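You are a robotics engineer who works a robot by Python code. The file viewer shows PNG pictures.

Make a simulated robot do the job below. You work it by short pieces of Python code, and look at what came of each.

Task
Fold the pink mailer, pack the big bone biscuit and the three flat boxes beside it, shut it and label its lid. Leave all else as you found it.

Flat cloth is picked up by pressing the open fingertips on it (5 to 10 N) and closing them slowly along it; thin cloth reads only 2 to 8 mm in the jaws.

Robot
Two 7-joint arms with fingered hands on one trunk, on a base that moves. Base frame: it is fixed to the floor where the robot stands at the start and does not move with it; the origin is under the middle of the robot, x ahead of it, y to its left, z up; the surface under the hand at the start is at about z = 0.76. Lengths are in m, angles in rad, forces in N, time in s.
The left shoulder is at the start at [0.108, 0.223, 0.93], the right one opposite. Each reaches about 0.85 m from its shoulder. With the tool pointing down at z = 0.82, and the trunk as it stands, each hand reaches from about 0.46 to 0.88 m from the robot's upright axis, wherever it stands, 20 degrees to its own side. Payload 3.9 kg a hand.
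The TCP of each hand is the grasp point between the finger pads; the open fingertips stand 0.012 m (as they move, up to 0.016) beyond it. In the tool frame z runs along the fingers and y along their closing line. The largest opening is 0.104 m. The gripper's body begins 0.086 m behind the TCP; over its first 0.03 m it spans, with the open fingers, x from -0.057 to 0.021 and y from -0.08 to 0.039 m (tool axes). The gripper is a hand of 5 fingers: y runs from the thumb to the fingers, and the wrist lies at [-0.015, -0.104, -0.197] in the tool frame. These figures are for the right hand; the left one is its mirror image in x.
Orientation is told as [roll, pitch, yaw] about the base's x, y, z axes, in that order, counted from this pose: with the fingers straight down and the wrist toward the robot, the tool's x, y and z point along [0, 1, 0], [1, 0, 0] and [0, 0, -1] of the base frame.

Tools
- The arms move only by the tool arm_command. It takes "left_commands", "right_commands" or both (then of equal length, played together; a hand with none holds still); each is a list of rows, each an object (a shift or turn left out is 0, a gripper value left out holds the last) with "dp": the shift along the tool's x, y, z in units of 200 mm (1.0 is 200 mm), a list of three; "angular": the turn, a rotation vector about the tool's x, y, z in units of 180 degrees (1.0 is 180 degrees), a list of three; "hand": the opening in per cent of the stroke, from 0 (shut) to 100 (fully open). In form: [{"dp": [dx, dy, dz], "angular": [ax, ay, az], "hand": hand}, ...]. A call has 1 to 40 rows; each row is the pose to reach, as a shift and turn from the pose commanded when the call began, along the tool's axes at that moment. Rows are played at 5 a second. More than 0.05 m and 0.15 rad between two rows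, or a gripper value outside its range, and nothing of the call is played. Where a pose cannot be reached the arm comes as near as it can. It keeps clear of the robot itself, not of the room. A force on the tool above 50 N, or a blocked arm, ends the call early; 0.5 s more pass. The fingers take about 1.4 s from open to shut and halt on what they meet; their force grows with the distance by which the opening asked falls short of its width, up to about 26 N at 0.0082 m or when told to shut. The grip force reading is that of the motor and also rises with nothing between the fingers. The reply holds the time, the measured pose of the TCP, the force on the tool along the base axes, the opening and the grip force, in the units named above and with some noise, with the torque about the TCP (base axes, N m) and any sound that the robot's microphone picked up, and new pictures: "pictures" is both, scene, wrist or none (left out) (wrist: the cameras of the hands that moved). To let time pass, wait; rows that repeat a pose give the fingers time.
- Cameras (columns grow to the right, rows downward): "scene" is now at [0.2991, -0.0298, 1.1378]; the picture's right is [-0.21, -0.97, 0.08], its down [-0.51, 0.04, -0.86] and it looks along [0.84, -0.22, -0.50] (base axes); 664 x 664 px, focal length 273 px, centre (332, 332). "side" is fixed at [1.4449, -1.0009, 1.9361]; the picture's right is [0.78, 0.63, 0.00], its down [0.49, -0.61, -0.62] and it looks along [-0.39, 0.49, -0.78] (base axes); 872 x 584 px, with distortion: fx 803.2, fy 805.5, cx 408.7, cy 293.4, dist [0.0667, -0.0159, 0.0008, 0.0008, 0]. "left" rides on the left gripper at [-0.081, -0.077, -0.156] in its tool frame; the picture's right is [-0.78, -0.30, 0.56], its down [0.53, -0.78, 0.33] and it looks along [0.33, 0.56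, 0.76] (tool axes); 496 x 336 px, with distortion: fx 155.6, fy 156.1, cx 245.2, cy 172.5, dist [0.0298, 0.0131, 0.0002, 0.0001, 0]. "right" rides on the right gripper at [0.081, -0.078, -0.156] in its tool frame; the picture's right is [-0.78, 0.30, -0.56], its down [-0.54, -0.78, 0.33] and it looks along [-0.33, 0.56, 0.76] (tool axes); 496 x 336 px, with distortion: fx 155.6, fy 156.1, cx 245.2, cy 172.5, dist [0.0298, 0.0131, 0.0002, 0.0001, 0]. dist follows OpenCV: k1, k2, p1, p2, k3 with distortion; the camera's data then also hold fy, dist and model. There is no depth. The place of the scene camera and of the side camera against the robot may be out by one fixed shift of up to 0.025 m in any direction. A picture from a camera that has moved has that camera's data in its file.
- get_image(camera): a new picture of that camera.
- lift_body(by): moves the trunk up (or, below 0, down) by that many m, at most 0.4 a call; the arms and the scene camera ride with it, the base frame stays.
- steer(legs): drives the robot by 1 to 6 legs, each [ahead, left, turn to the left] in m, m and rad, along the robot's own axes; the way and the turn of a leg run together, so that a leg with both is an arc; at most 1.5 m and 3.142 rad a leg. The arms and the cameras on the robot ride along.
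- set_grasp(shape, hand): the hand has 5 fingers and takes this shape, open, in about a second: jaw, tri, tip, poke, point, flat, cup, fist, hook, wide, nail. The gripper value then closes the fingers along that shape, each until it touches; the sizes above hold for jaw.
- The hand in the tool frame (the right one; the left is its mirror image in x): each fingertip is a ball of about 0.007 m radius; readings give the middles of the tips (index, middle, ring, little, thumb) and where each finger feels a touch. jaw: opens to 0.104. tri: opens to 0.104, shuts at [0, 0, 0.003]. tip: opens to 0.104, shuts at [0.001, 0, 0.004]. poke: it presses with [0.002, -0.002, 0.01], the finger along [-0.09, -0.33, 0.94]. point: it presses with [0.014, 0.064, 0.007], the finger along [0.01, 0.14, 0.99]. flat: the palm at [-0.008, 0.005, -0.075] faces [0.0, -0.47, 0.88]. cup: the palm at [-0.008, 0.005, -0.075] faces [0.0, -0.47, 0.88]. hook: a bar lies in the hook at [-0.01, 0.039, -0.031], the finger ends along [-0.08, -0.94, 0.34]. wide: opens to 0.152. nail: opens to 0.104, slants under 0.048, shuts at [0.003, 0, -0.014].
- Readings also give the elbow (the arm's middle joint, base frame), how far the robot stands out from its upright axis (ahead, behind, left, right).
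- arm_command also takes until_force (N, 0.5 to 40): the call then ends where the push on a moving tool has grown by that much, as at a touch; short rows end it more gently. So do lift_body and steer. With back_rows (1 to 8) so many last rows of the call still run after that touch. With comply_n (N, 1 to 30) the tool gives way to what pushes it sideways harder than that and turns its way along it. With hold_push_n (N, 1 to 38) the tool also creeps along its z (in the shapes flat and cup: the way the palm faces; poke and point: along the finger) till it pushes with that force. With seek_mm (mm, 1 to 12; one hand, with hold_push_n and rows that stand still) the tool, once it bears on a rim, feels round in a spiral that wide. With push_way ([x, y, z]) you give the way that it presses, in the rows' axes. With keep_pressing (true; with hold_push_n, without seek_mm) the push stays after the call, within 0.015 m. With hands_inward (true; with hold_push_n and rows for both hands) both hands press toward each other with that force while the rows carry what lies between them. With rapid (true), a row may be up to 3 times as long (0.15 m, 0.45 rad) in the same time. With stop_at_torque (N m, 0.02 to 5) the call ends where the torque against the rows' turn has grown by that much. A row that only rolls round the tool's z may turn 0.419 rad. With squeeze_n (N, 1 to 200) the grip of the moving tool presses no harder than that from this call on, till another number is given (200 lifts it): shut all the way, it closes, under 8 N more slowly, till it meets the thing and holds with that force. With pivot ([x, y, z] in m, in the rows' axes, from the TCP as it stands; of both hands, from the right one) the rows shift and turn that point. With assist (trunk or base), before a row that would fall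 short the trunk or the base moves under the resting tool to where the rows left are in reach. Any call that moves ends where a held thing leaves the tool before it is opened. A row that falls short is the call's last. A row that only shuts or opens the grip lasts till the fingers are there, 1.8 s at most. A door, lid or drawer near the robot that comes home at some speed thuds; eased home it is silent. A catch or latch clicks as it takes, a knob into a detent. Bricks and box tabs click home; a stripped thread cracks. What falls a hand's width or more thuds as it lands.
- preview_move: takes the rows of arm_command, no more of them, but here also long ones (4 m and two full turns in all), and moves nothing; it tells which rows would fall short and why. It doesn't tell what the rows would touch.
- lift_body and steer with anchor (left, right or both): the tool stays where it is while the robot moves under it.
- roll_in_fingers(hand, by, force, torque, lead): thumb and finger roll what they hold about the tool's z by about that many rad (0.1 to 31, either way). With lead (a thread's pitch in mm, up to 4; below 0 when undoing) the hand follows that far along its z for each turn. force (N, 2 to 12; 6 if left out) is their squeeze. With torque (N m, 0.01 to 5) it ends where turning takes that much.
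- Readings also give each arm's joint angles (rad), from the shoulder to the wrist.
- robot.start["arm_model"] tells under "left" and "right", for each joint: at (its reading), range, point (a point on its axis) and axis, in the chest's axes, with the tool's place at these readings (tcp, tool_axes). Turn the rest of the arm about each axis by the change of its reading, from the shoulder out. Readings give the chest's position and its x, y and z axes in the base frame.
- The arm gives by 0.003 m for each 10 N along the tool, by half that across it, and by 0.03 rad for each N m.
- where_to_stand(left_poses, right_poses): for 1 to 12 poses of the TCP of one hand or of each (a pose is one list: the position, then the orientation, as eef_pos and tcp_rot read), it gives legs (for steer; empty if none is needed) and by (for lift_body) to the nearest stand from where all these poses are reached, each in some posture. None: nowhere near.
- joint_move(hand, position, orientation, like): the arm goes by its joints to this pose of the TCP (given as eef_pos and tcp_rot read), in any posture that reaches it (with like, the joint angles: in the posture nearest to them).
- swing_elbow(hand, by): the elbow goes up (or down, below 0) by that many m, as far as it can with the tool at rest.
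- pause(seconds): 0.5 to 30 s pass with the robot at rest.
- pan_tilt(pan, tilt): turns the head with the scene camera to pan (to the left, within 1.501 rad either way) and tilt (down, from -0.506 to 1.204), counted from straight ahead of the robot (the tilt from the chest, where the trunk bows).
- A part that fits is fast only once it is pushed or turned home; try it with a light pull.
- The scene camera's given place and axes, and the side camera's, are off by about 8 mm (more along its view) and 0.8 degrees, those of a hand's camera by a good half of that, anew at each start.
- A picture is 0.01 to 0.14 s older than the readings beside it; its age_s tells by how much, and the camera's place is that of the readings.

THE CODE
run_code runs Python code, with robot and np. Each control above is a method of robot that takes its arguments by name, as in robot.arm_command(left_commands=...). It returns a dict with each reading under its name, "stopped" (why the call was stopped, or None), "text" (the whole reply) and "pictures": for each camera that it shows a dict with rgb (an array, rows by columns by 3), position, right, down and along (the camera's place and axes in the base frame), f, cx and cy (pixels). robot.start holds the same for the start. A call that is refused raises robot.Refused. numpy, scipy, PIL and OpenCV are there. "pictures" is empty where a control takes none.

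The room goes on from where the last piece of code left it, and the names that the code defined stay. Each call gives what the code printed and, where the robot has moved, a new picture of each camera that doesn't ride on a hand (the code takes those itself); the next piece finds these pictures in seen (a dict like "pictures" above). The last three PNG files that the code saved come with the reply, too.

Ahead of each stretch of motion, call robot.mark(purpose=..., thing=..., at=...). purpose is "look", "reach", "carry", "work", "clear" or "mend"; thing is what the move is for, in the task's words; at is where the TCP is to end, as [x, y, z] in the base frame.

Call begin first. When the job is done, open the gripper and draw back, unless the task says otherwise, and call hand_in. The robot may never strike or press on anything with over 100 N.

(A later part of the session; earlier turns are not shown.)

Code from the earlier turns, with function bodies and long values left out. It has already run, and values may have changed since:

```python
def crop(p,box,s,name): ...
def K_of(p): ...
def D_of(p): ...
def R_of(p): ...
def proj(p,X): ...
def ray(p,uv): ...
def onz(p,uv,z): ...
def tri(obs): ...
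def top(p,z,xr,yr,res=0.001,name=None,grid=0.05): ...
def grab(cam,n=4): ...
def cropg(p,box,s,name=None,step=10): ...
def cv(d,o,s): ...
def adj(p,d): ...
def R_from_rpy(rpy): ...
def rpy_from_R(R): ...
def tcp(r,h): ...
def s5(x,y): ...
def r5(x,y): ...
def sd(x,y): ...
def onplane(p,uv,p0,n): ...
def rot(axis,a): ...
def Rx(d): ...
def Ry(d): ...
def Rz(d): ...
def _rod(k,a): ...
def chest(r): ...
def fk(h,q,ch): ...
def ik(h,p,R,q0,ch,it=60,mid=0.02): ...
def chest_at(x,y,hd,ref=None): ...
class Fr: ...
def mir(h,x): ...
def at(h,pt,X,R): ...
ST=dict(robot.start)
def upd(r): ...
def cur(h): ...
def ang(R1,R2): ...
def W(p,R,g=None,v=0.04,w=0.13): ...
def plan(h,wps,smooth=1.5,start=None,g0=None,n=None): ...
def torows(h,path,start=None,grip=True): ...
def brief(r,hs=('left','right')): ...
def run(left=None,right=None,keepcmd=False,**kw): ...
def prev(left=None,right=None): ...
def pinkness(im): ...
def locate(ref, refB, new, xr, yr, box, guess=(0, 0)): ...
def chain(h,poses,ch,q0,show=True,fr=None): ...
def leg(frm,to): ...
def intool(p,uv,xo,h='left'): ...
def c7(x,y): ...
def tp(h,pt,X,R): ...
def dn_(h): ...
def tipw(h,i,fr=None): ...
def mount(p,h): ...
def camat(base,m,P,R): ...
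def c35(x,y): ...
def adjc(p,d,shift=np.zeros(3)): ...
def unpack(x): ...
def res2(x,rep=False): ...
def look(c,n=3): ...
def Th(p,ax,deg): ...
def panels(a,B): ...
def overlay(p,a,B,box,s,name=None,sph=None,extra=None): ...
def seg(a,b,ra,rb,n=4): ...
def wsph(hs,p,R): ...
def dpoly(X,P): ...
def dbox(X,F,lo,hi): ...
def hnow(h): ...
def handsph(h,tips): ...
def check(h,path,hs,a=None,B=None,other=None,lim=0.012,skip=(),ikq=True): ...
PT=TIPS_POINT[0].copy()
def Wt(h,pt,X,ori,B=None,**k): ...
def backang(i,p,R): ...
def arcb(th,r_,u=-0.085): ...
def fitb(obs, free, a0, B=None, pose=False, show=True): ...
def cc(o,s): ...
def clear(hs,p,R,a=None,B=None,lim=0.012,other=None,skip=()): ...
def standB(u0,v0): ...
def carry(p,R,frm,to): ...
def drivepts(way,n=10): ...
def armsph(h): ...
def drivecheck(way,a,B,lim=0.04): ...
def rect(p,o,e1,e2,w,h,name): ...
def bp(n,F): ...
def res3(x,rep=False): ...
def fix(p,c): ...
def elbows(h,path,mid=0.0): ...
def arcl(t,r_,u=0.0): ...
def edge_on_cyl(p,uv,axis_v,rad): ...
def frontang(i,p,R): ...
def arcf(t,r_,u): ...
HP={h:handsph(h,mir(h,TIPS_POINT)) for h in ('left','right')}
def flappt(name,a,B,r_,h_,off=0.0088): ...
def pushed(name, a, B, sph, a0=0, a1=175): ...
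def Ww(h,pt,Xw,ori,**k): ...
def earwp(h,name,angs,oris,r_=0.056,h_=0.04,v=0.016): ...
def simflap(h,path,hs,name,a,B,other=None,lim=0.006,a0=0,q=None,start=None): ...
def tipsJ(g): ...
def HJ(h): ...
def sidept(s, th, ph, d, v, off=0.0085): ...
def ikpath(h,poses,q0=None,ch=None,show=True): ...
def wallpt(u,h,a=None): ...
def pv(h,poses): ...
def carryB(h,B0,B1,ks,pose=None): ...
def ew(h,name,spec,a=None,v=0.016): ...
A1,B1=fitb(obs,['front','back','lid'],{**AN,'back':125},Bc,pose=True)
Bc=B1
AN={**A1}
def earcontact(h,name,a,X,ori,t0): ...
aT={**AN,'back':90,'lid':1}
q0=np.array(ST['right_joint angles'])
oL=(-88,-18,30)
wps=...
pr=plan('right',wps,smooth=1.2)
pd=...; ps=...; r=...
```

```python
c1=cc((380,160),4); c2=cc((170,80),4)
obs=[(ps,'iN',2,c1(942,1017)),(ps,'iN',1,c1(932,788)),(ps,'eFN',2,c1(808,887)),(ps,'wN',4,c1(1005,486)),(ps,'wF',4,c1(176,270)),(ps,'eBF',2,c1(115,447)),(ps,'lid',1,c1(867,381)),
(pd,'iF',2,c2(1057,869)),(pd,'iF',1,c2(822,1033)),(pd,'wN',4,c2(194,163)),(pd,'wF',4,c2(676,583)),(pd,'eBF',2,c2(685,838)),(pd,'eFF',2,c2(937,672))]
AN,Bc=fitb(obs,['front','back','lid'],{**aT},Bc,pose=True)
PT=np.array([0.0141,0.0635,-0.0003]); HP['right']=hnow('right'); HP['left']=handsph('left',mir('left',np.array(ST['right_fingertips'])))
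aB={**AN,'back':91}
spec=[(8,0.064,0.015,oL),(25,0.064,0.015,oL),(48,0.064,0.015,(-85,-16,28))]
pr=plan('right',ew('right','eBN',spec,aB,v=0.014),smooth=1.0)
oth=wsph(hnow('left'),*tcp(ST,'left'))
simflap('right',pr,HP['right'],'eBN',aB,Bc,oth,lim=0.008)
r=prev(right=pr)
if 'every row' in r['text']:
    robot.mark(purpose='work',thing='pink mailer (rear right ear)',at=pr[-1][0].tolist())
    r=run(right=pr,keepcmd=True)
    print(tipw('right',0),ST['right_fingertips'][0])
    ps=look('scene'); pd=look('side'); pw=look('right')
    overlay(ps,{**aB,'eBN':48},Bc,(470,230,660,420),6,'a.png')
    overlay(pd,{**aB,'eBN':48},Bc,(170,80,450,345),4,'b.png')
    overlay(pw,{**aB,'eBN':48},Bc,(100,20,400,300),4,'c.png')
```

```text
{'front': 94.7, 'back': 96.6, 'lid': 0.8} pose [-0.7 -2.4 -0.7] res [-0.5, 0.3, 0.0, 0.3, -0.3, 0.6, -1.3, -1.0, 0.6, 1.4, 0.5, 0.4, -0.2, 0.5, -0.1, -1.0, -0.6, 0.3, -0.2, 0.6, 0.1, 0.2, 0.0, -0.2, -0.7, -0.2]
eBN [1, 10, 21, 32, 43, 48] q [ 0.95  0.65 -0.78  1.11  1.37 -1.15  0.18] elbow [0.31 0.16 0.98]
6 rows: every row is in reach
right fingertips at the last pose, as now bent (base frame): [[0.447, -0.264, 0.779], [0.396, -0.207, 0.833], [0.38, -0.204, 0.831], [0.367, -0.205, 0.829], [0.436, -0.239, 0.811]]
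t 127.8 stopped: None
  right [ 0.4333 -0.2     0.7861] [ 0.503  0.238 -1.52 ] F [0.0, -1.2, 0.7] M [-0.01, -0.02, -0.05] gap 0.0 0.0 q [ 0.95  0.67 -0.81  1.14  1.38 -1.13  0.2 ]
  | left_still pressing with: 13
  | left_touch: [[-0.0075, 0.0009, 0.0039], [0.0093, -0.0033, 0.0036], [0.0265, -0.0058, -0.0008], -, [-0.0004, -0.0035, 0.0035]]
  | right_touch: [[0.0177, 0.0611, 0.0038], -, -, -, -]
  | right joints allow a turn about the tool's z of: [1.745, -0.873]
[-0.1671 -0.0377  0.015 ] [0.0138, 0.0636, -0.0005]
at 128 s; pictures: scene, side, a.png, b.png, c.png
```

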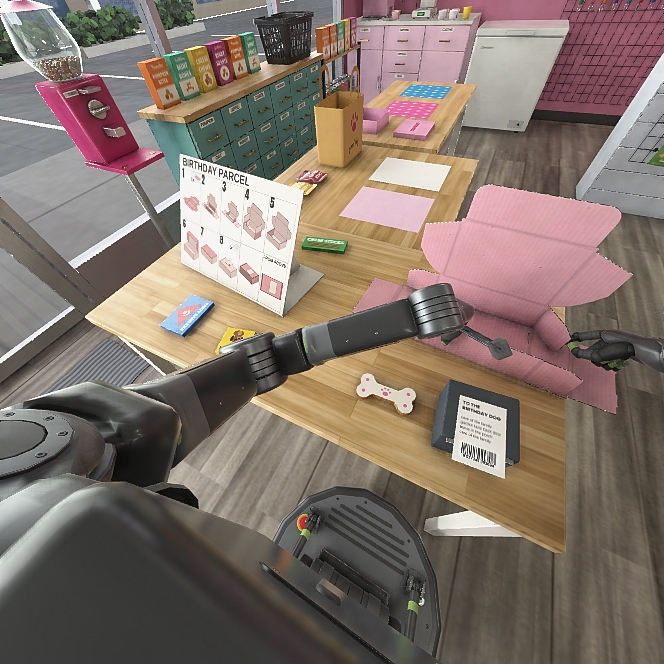

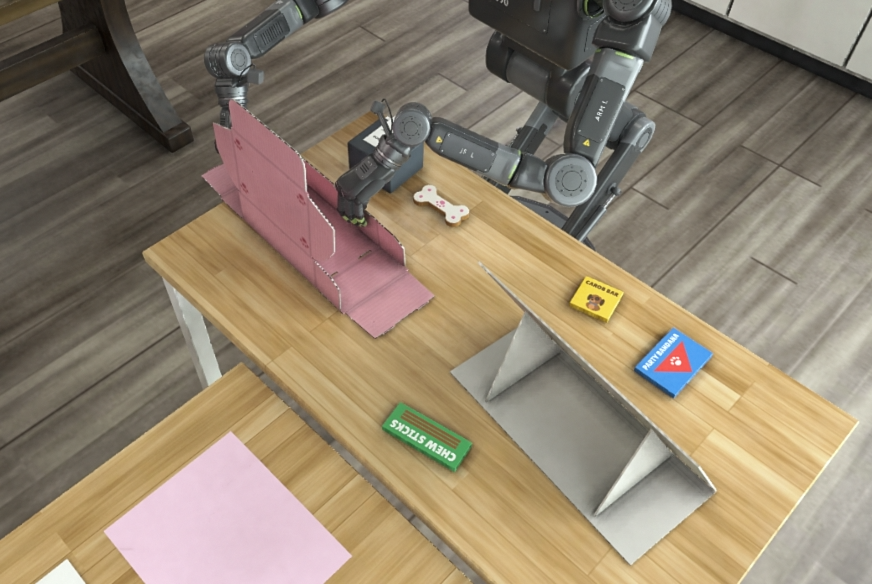

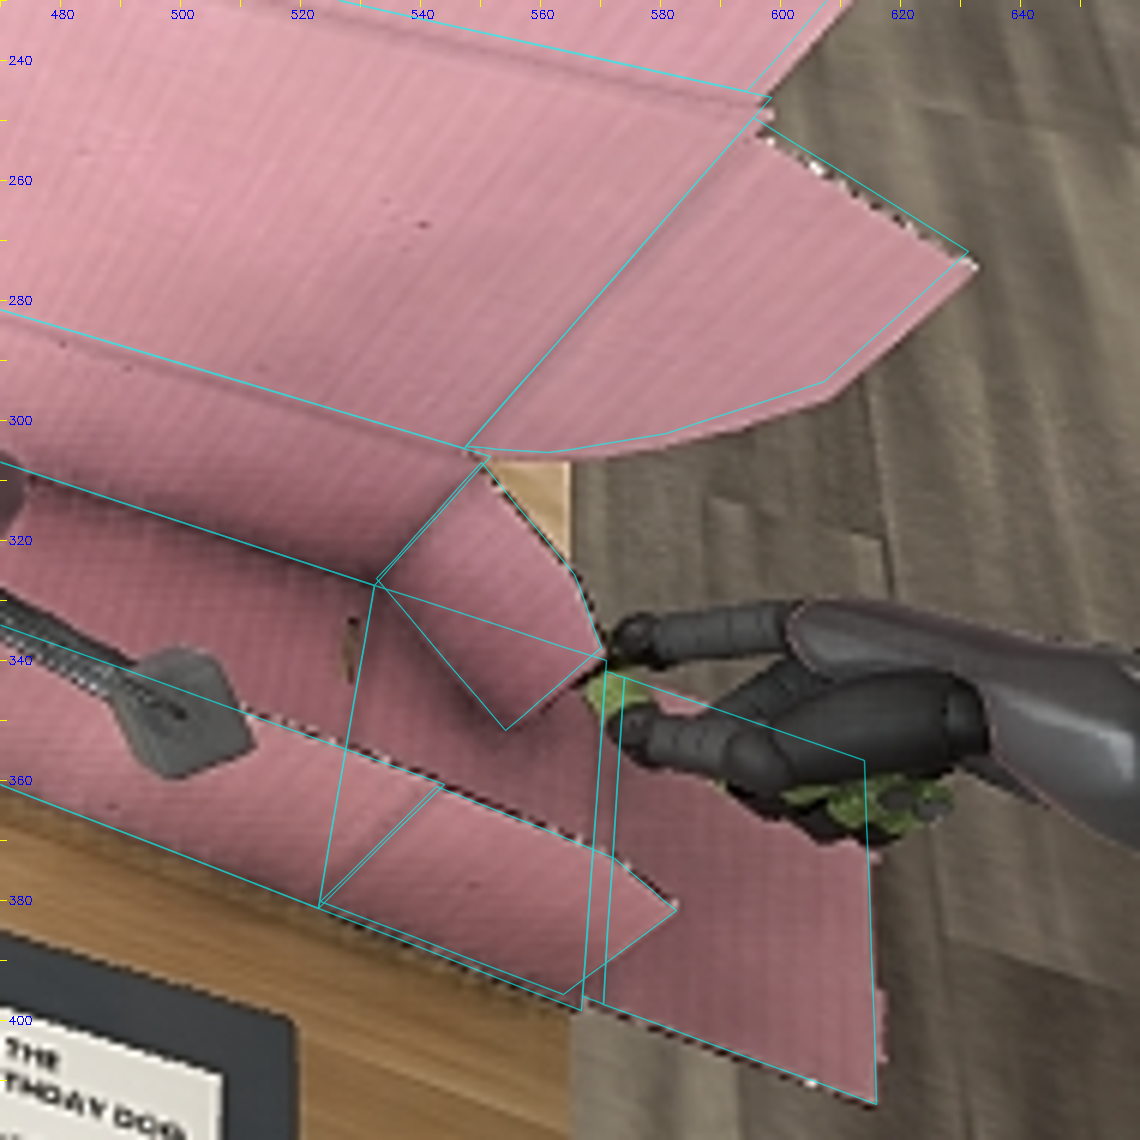

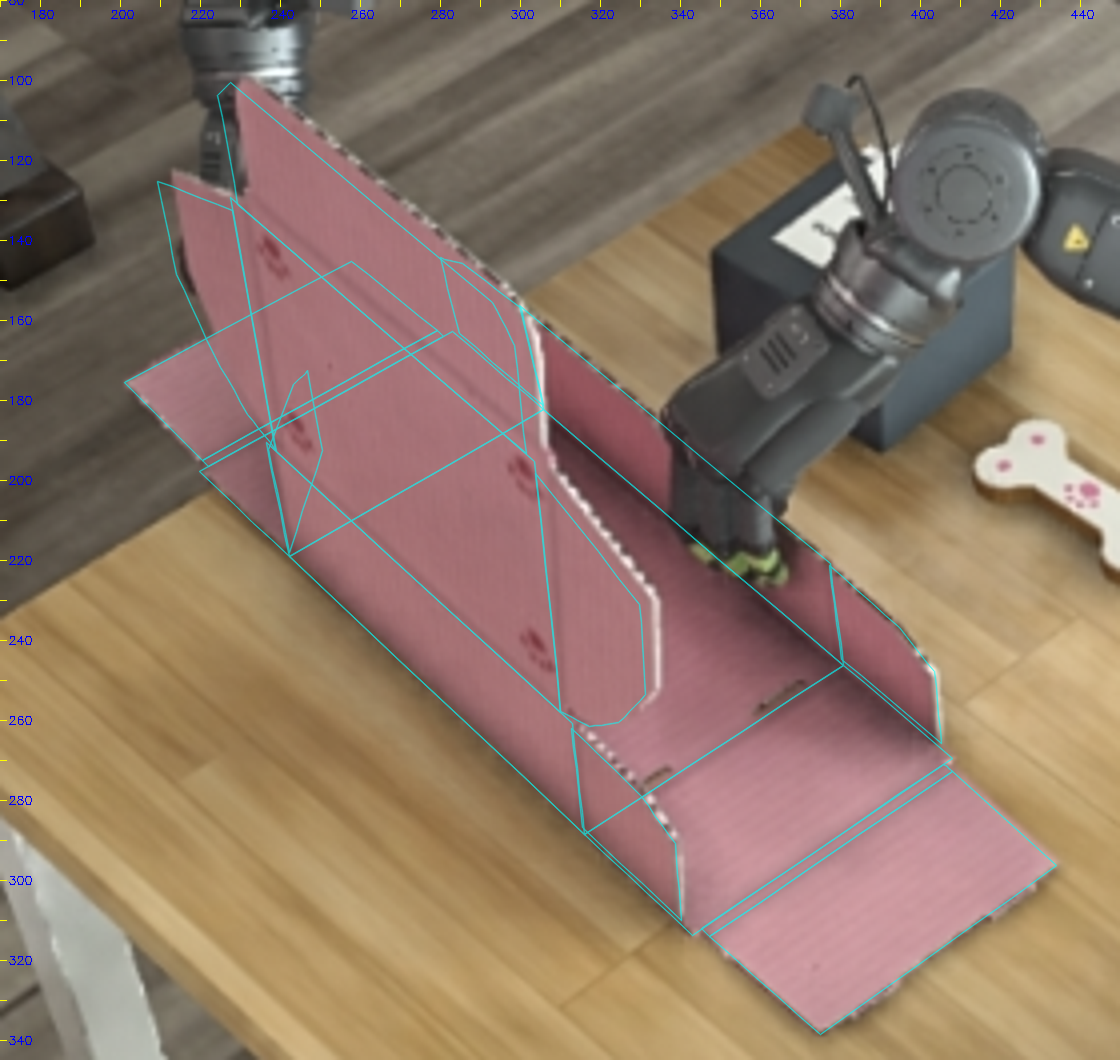

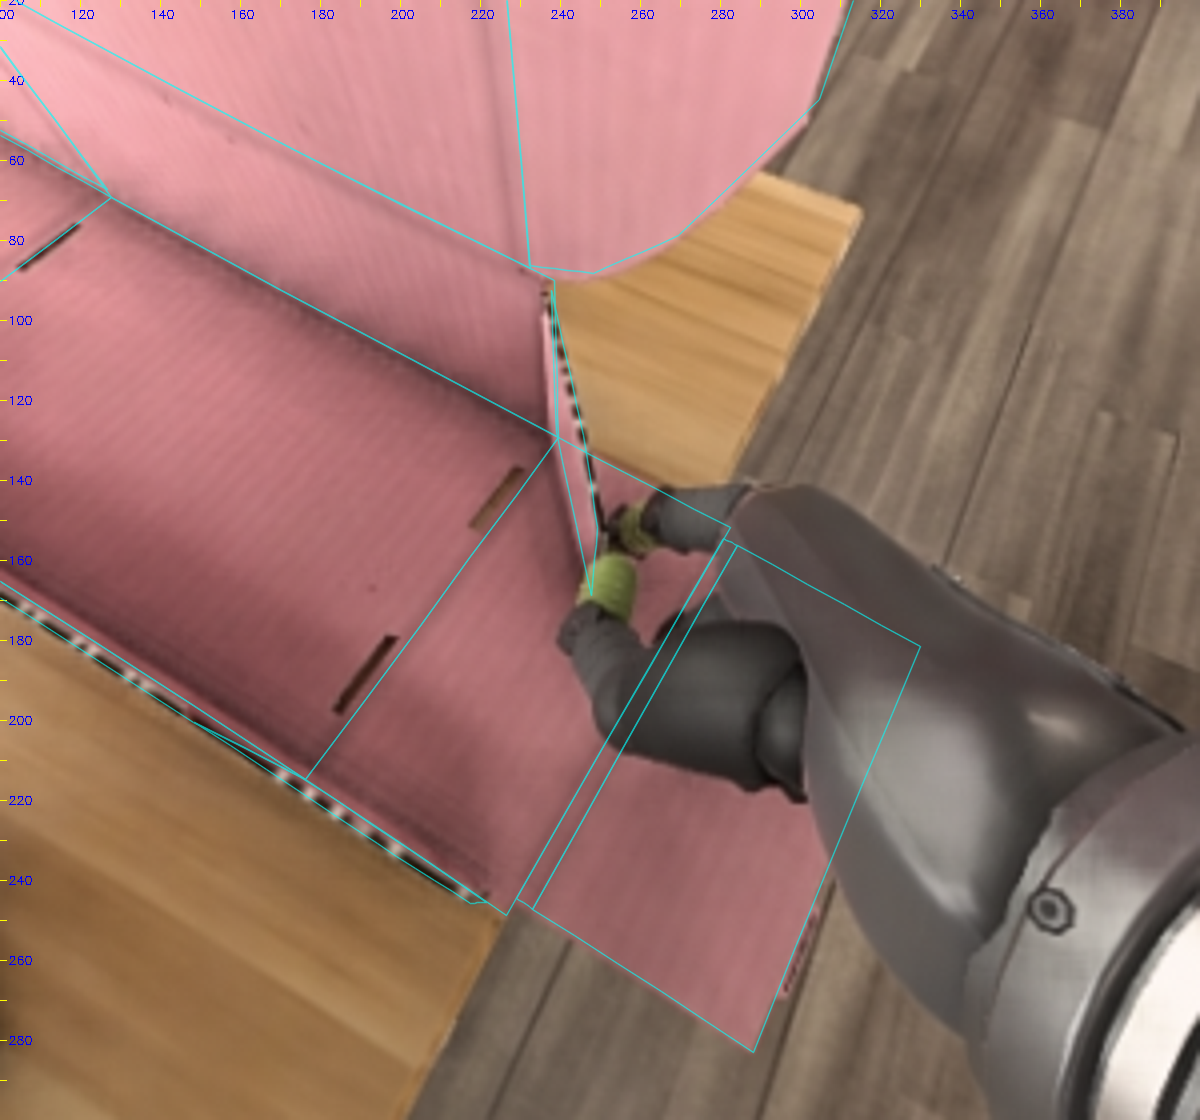

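```python
aB={**AN,'back':91}
spec=[(70,0.063,0.015,(-78,-14,24)),(92,0.062,0.016,(-70,-12,20)),(113,0.062,0.017,(-63,-10,16)),(132,0.062,0.018,(-58,-8,13))]
wps=ew('right','eBN',spec,aB,v=0.018); wps[-1]['v']=0.013
wps+=[{**wps[-1],'t':1.2}]
wps+=[Wt('right',PT,(-0.135,-0.015,0.024),(-54,-7,10),v=0.022),Wt('right',PT,(-0.205,0.045,0.028),(-50,-5,5),v=0.035)]
pr=plan('right',wps,smooth=1.2)
simflap('right',pr,HP['right'],'eBN',aB,Bc,oth,lim=0.007,a0=46)
r=prev(right=pr)
if 'every row' in r['text']:
    robot.mark(purpose='work',thing='pink mailer (rear right ear)',at=pr[-1][0].tolist())
    r=run(right=pr,keepcmd=True)
    print(tipw('right',0),ST['right_fingertips'][0])
    ps=look('scene'); pd=look('side'); pw=look('right')
    overlay(ps,{**aB,'eBN':88},Bc,(470,230,660,420),6,'a.png')
    overlay(pd,{**aB,'eBN':88},Bc,(170,80,450,345),4,'b.png')
    overlay(pw,{**aB,'eBN':88},Bc,(100,20,400,300),4,'c.png')
```

```text
eBN [57, 76, 94, 111, 124, 132, 132, 132, 132, 132, 132, 132, 132] q [ 0.85  0.94 -0.84  1.5   1.38 -1.08 -0.31] elbow [0.25 0.23 1.  ]
13 rows: every row is in reach
right fingertips at the last pose, as now bent (base frame): [[0.427, -0.176, 0.789], [0.368, -0.134, 0.85], [0.354, -0.139, 0.854], [0.343, -0.146, 0.858], [0.412, -0.148, 0.818]]
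t 131.5 stopped: None
  right [ 0.383  -0.1279  0.7922] [ 0.079  0.081 -1.037] F [-0.5, 0.3, -0.9] M [0.03, 0.02, 0.02] gap 0.0959 0.0 q [ 0.84  0.94 -0.84  1.52  1.36 -1.06 -0.29]
  | left_still pressing with: 13
  | left_touch: [[-0.0067, 0.0008, 0.0037], [0.0091, -0.0027, 0.0033], [0.0278, -0.0059, -0.0008], -, [0.0001, -0.0035, 0.0033]]
  | right joints allow a turn about the tool's z of: [3.491, -1.745]
[-0.2039  0.046   0.0265] [0.0138, 0.0617, -0.0012]
at 132 s; pictures: scene, side, a.png, b.png, c.png
```

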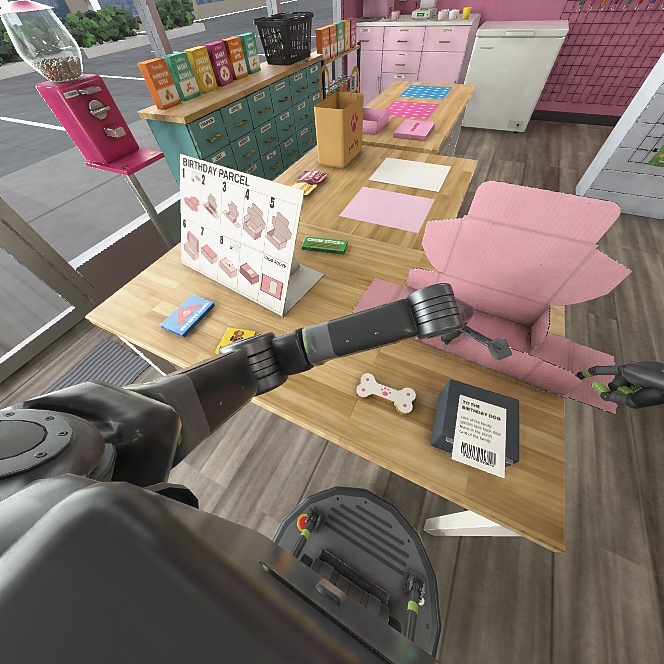

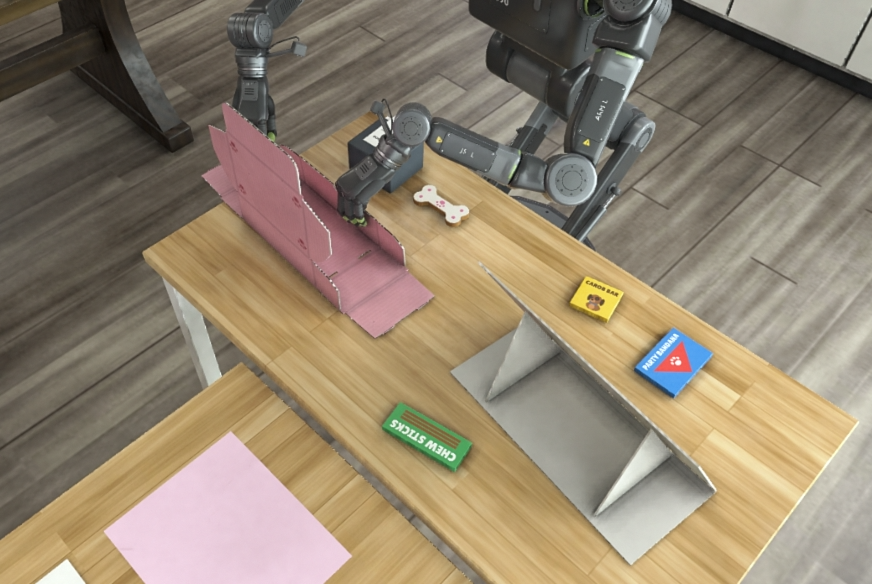

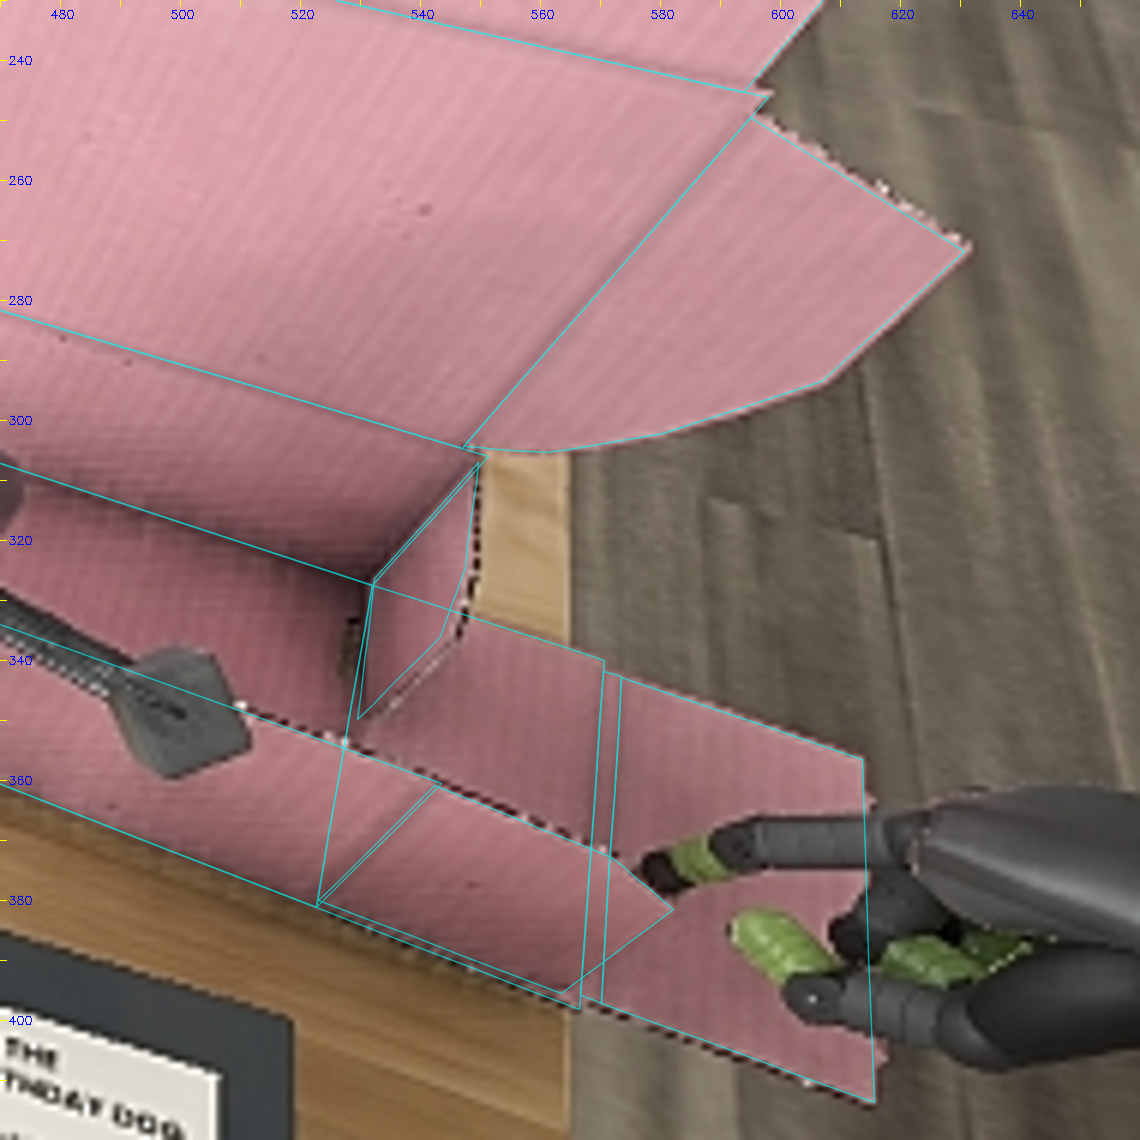

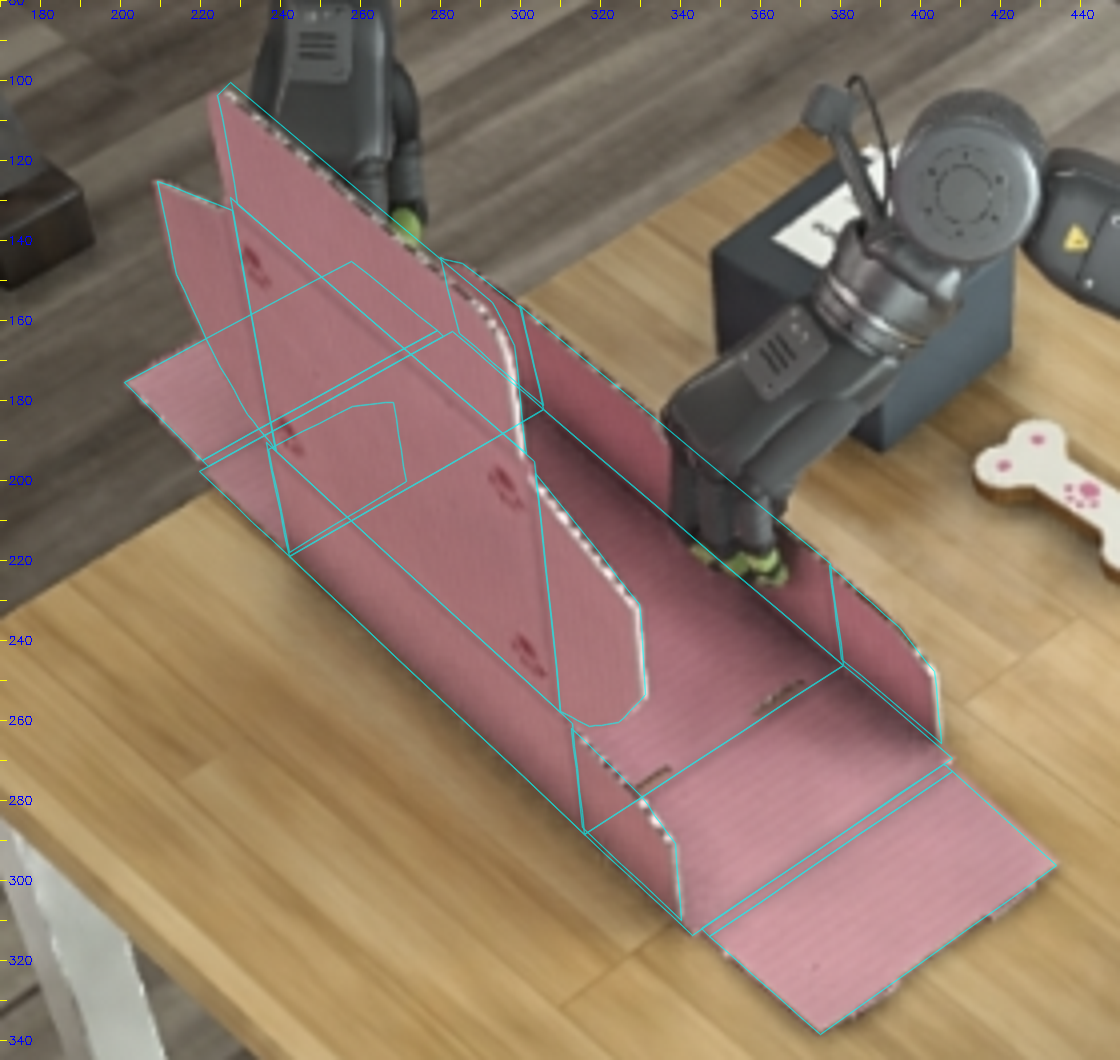

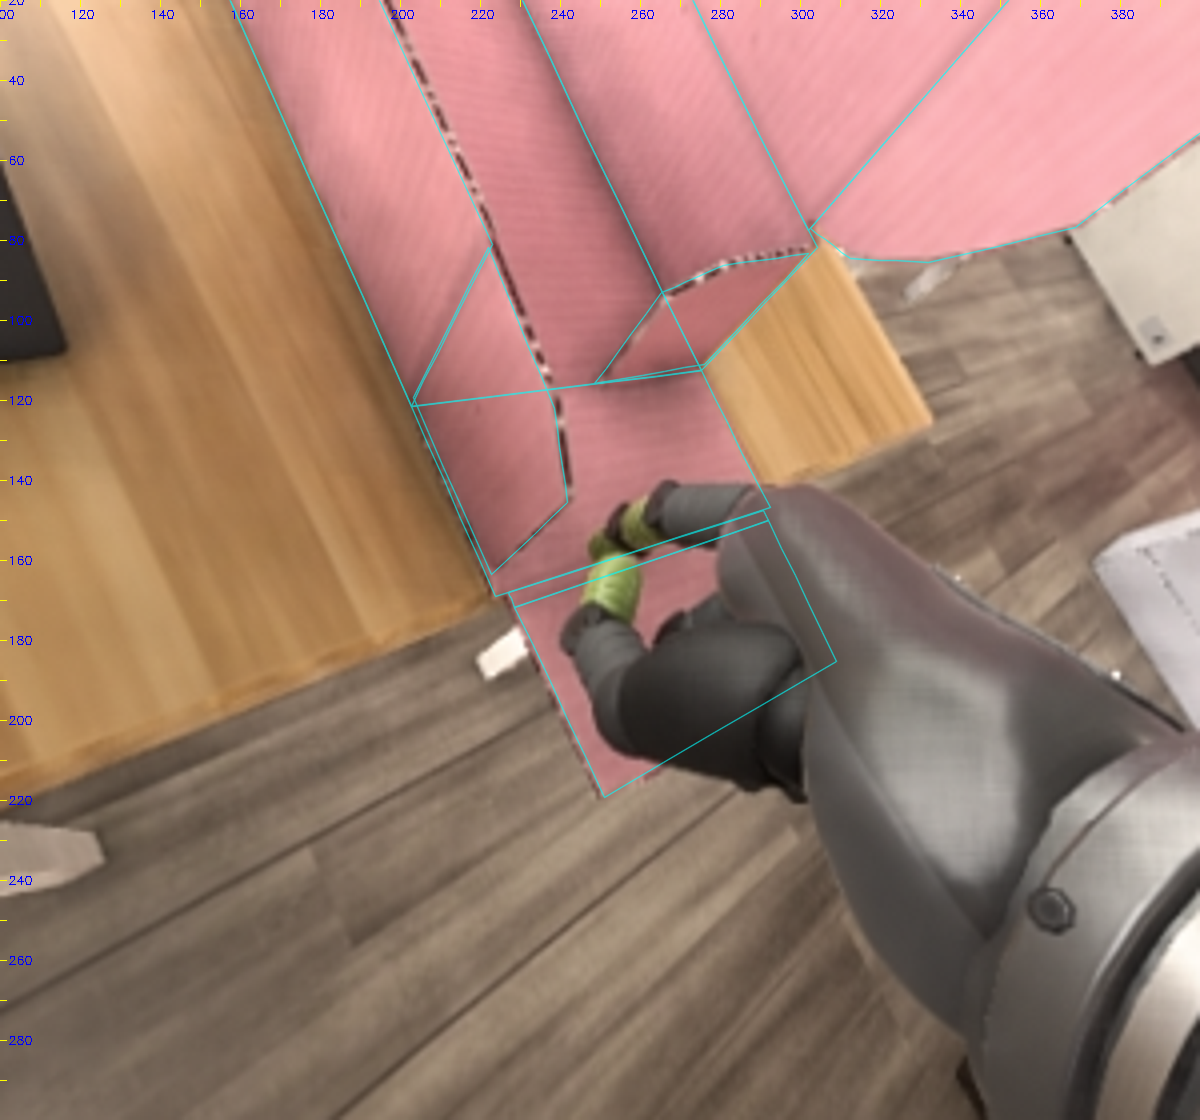

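```python
AN.update(back=90,eBN=86)
p,R=cur('left'); dv=Bc.w((0,0.005,0))-Bc.c
robot.mark(purpose='work',thing='pink mailer (front wall upright, held down)',at=(p+dv).tolist())
r=run(left=[(p+dv*0.5,R,0.0),(p+dv,R,0.0)],hold_push_n=13,push_way=dn_('left'),keep_pressing=True)
print(np.round(Bc.l(tcp(ST,'left')[0]),4))
AN['front']=88
wps=[Wt('right',PT,(-0.212,0.085,0.028),(-50,-5,5),v=0.03),Wt('right',PT,(-0.2,0.1,0.025),(-50,-5,5),v=0.02)]
wps+=ew('right','eFN',[(0,0.062,0.02,(-48,-5,5)),(22,0.062,0.018,(-42,-5,5)),(46,0.062,0.018,(-35,-5,5)),(70,0.062,0.018,(-28,-5,5)),(92,0.062,0.018,(-20,-5,5)),(113,0.062,0.018,(-12,-5,5)),(132,0.062,0.018,(-8,-5,5))],AN,v=0.018)
wps[-1]['v']=0.013
wps+=[{**wps[-1],'t':1.2}]
wps+=[Wt('right',PT,(-0.135,0.02,0.026),(-12,-2,4),v=0.022),Wt('right',PT,(-0.22,0.035,0.045),(-28,14,0),v=0.035)]
pr=plan('right',wps,smooth=1.2)
oth=wsph(hnow('left'),*tcp(ST,'left'))
simflap('right',pr,HP['right'],'eFN',AN,Bc,oth,lim=0.007)
r=prev(right=pr)
```

```text
t 132.3 stopped: None
  left [ 0.6808 -0.1829  0.7996] [ 0.004 -0.094 -1.972] F [3.4, -1.7, 12.6] M [-0.04, -0.04, 0.09] gap 0.0 26.0 q [ 0.79  0.27 -0.95  1.7   0.26 -1.34  0.74]
  | left_still pressing with: 13
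  | left_touch: [[-0.0072, 0.001, 0.0049], [0.0089, -0.0029, 0.0042], [0.0257, -0.0058, -0.0005], -, [-0.0003, -0.0024, 0.0025]]
  | left joints allow a turn about the tool's z of: [2.443, -1.396]
[0.0487 0.08   0.0366]
    12 124 {'eBN': ('mid1', 4)}
    13 132 {'eBN': ('ring1', 1)}
    14 132 {'eBN': ('mid1', 4)}
eFN [0, 0, 0, 1, 13, 25, 38, 52, 66, 81, 96, 111, 124, 132, 132, 132, 132, 132, 132, 132, 132] q [ 0.78  0.85 -0.63  1.16  1.82 -1.12 -1.21] elbow [0.27 0.22 0.98]
21 rows: every row is in reach
right fingertips at the last pose, as now bent (base frame): [[0.409, -0.182, 0.807], [0.33, -0.151, 0.845], [0.318, -0.161, 0.849], [0.31, -0.169, 0.854], [0.382, -0.156, 0.824]]
at 132 s; pictures: scene, side
```

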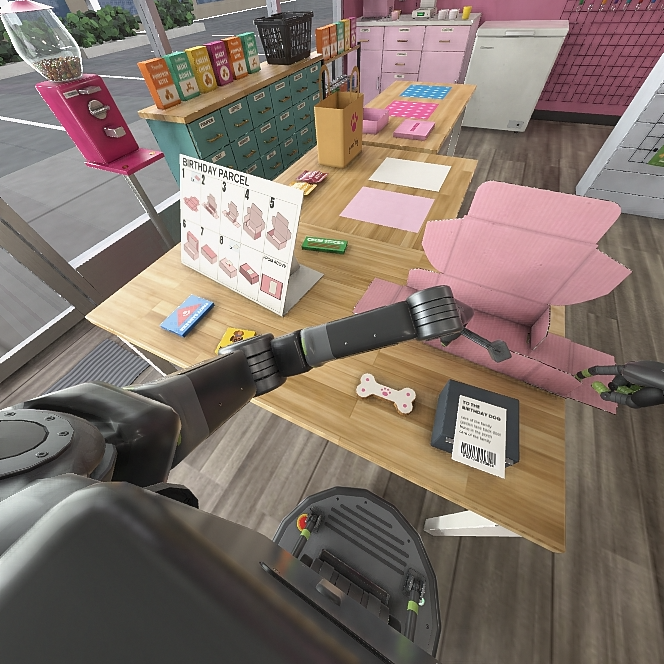

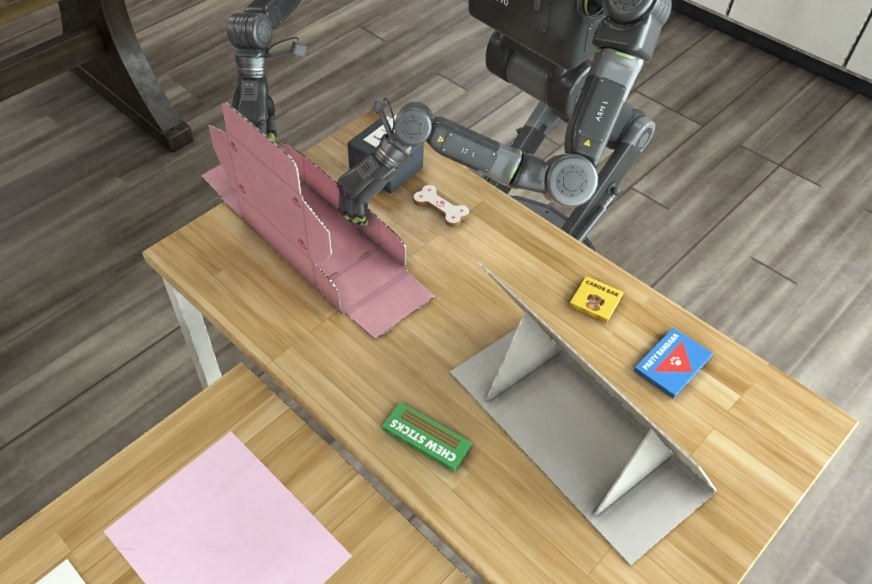

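```python
wps=[Wt('right',PT,(-0.212,0.085,0.028),(-50,-5,5),v=0.03),Wt('right',PT,(-0.2,0.1,0.027),(-50,-5,5),v=0.02)]
wps+=ew('right','eFN',[(0,0.062,0.024,(-48,-5,5)),(22,0.062,0.024,(-42,-5,5)),(46,0.062,0.026,(-35,-5,5)),(70,0.062,0.028,(-28,-6,3)),(92,0.062,0.03,(-20,-7,2)),(113,0.062,0.031,(-14,-8,0)),(132,0.062,0.031,(-10,-8,0))],AN,v=0.018)
wps[-1]['v']=0.013
wps+=[{**wps[-1],'t':1.2}]
wps+=[Wt('right',PT,(-0.138,0.025,0.036),(-14,-4,0),v=0.022),Wt('right',PT,(-0.25,0.045,0.04),(-34,20,0),v=0.035,w=0.14),Wt('right',PT,(-0.306,0.05,0.02),(-45,36,0),v=0.03,w=0.14)]
pr=plan('right',wps,smooth=1.2)
simflap('right',pr,HP['right'],'eFN',AN,Bc,oth,lim=0.008)
r=prev(right=pr)
if 'every row' in r['text']:
    robot.mark(purpose='work',thing='pink mailer (front right ear)',at=pr[-1][0].tolist())
    r=run(right=pr,keepcmd=True)
    print(tipw('right',0),ST['right_fingertips'][0])
    AN['eFN']=87
    ps=look('scene'); pd=look('side'); pw=look('right')
    overlay(ps,AN,Bc,(470,230,660,420),6,'a.png')
    overlay(pd,AN,Bc,(170,80,450,345),4,'b.png')
    overlay(pw,AN,Bc,(130,20,430,300),4,'c.png')
```

```text
eFN [0, 0, 0, 2, 14, 27, 40, 54, 68, 83, 98, 114, 127, 132, 132, 132, 132, 132, 132, 132, 132, 132, 132, 132] q [ 0.35  0.83 -0.25  1.06  2.26 -0.95 -1.65] elbow [0.28 0.3  0.93]
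24 rows: every row is in reach
right fingertips at the last pose, as now bent (base frame): [[0.327, -0.152, 0.781], [0.256, -0.094, 0.786], [0.241, -0.098, 0.788], [0.229, -0.103, 0.792], [0.306, -0.117, 0.783]]
t 137.5 stopped: None
  right [ 0.2863 -0.1203  0.7451] [-0.007 -0.64  -0.952] F [0.2, -0.4, -0.5] M [0.02, -0.02, -0.01] gap 0.0959 0.1 q [ 0.32  0.82 -0.22  1.08  2.25 -0.95 -1.66]
  | left_still pressing with: 13
  | left_touch: [[-0.0057, 0.0009, 0.0049], [0.0097, -0.0017, 0.0041], [0.0263, -0.0064, -0.0008], -, [0.0006, -0.0028, 0.0023]]
  | right joints allow a turn about the tool's z of: [0.873, -1.745]
[-0.305   0.0499  0.0194] [0.0141, 0.0627, 0.0002]
at 137 s; pictures: scene, side, a.png, b.png, c.png
```

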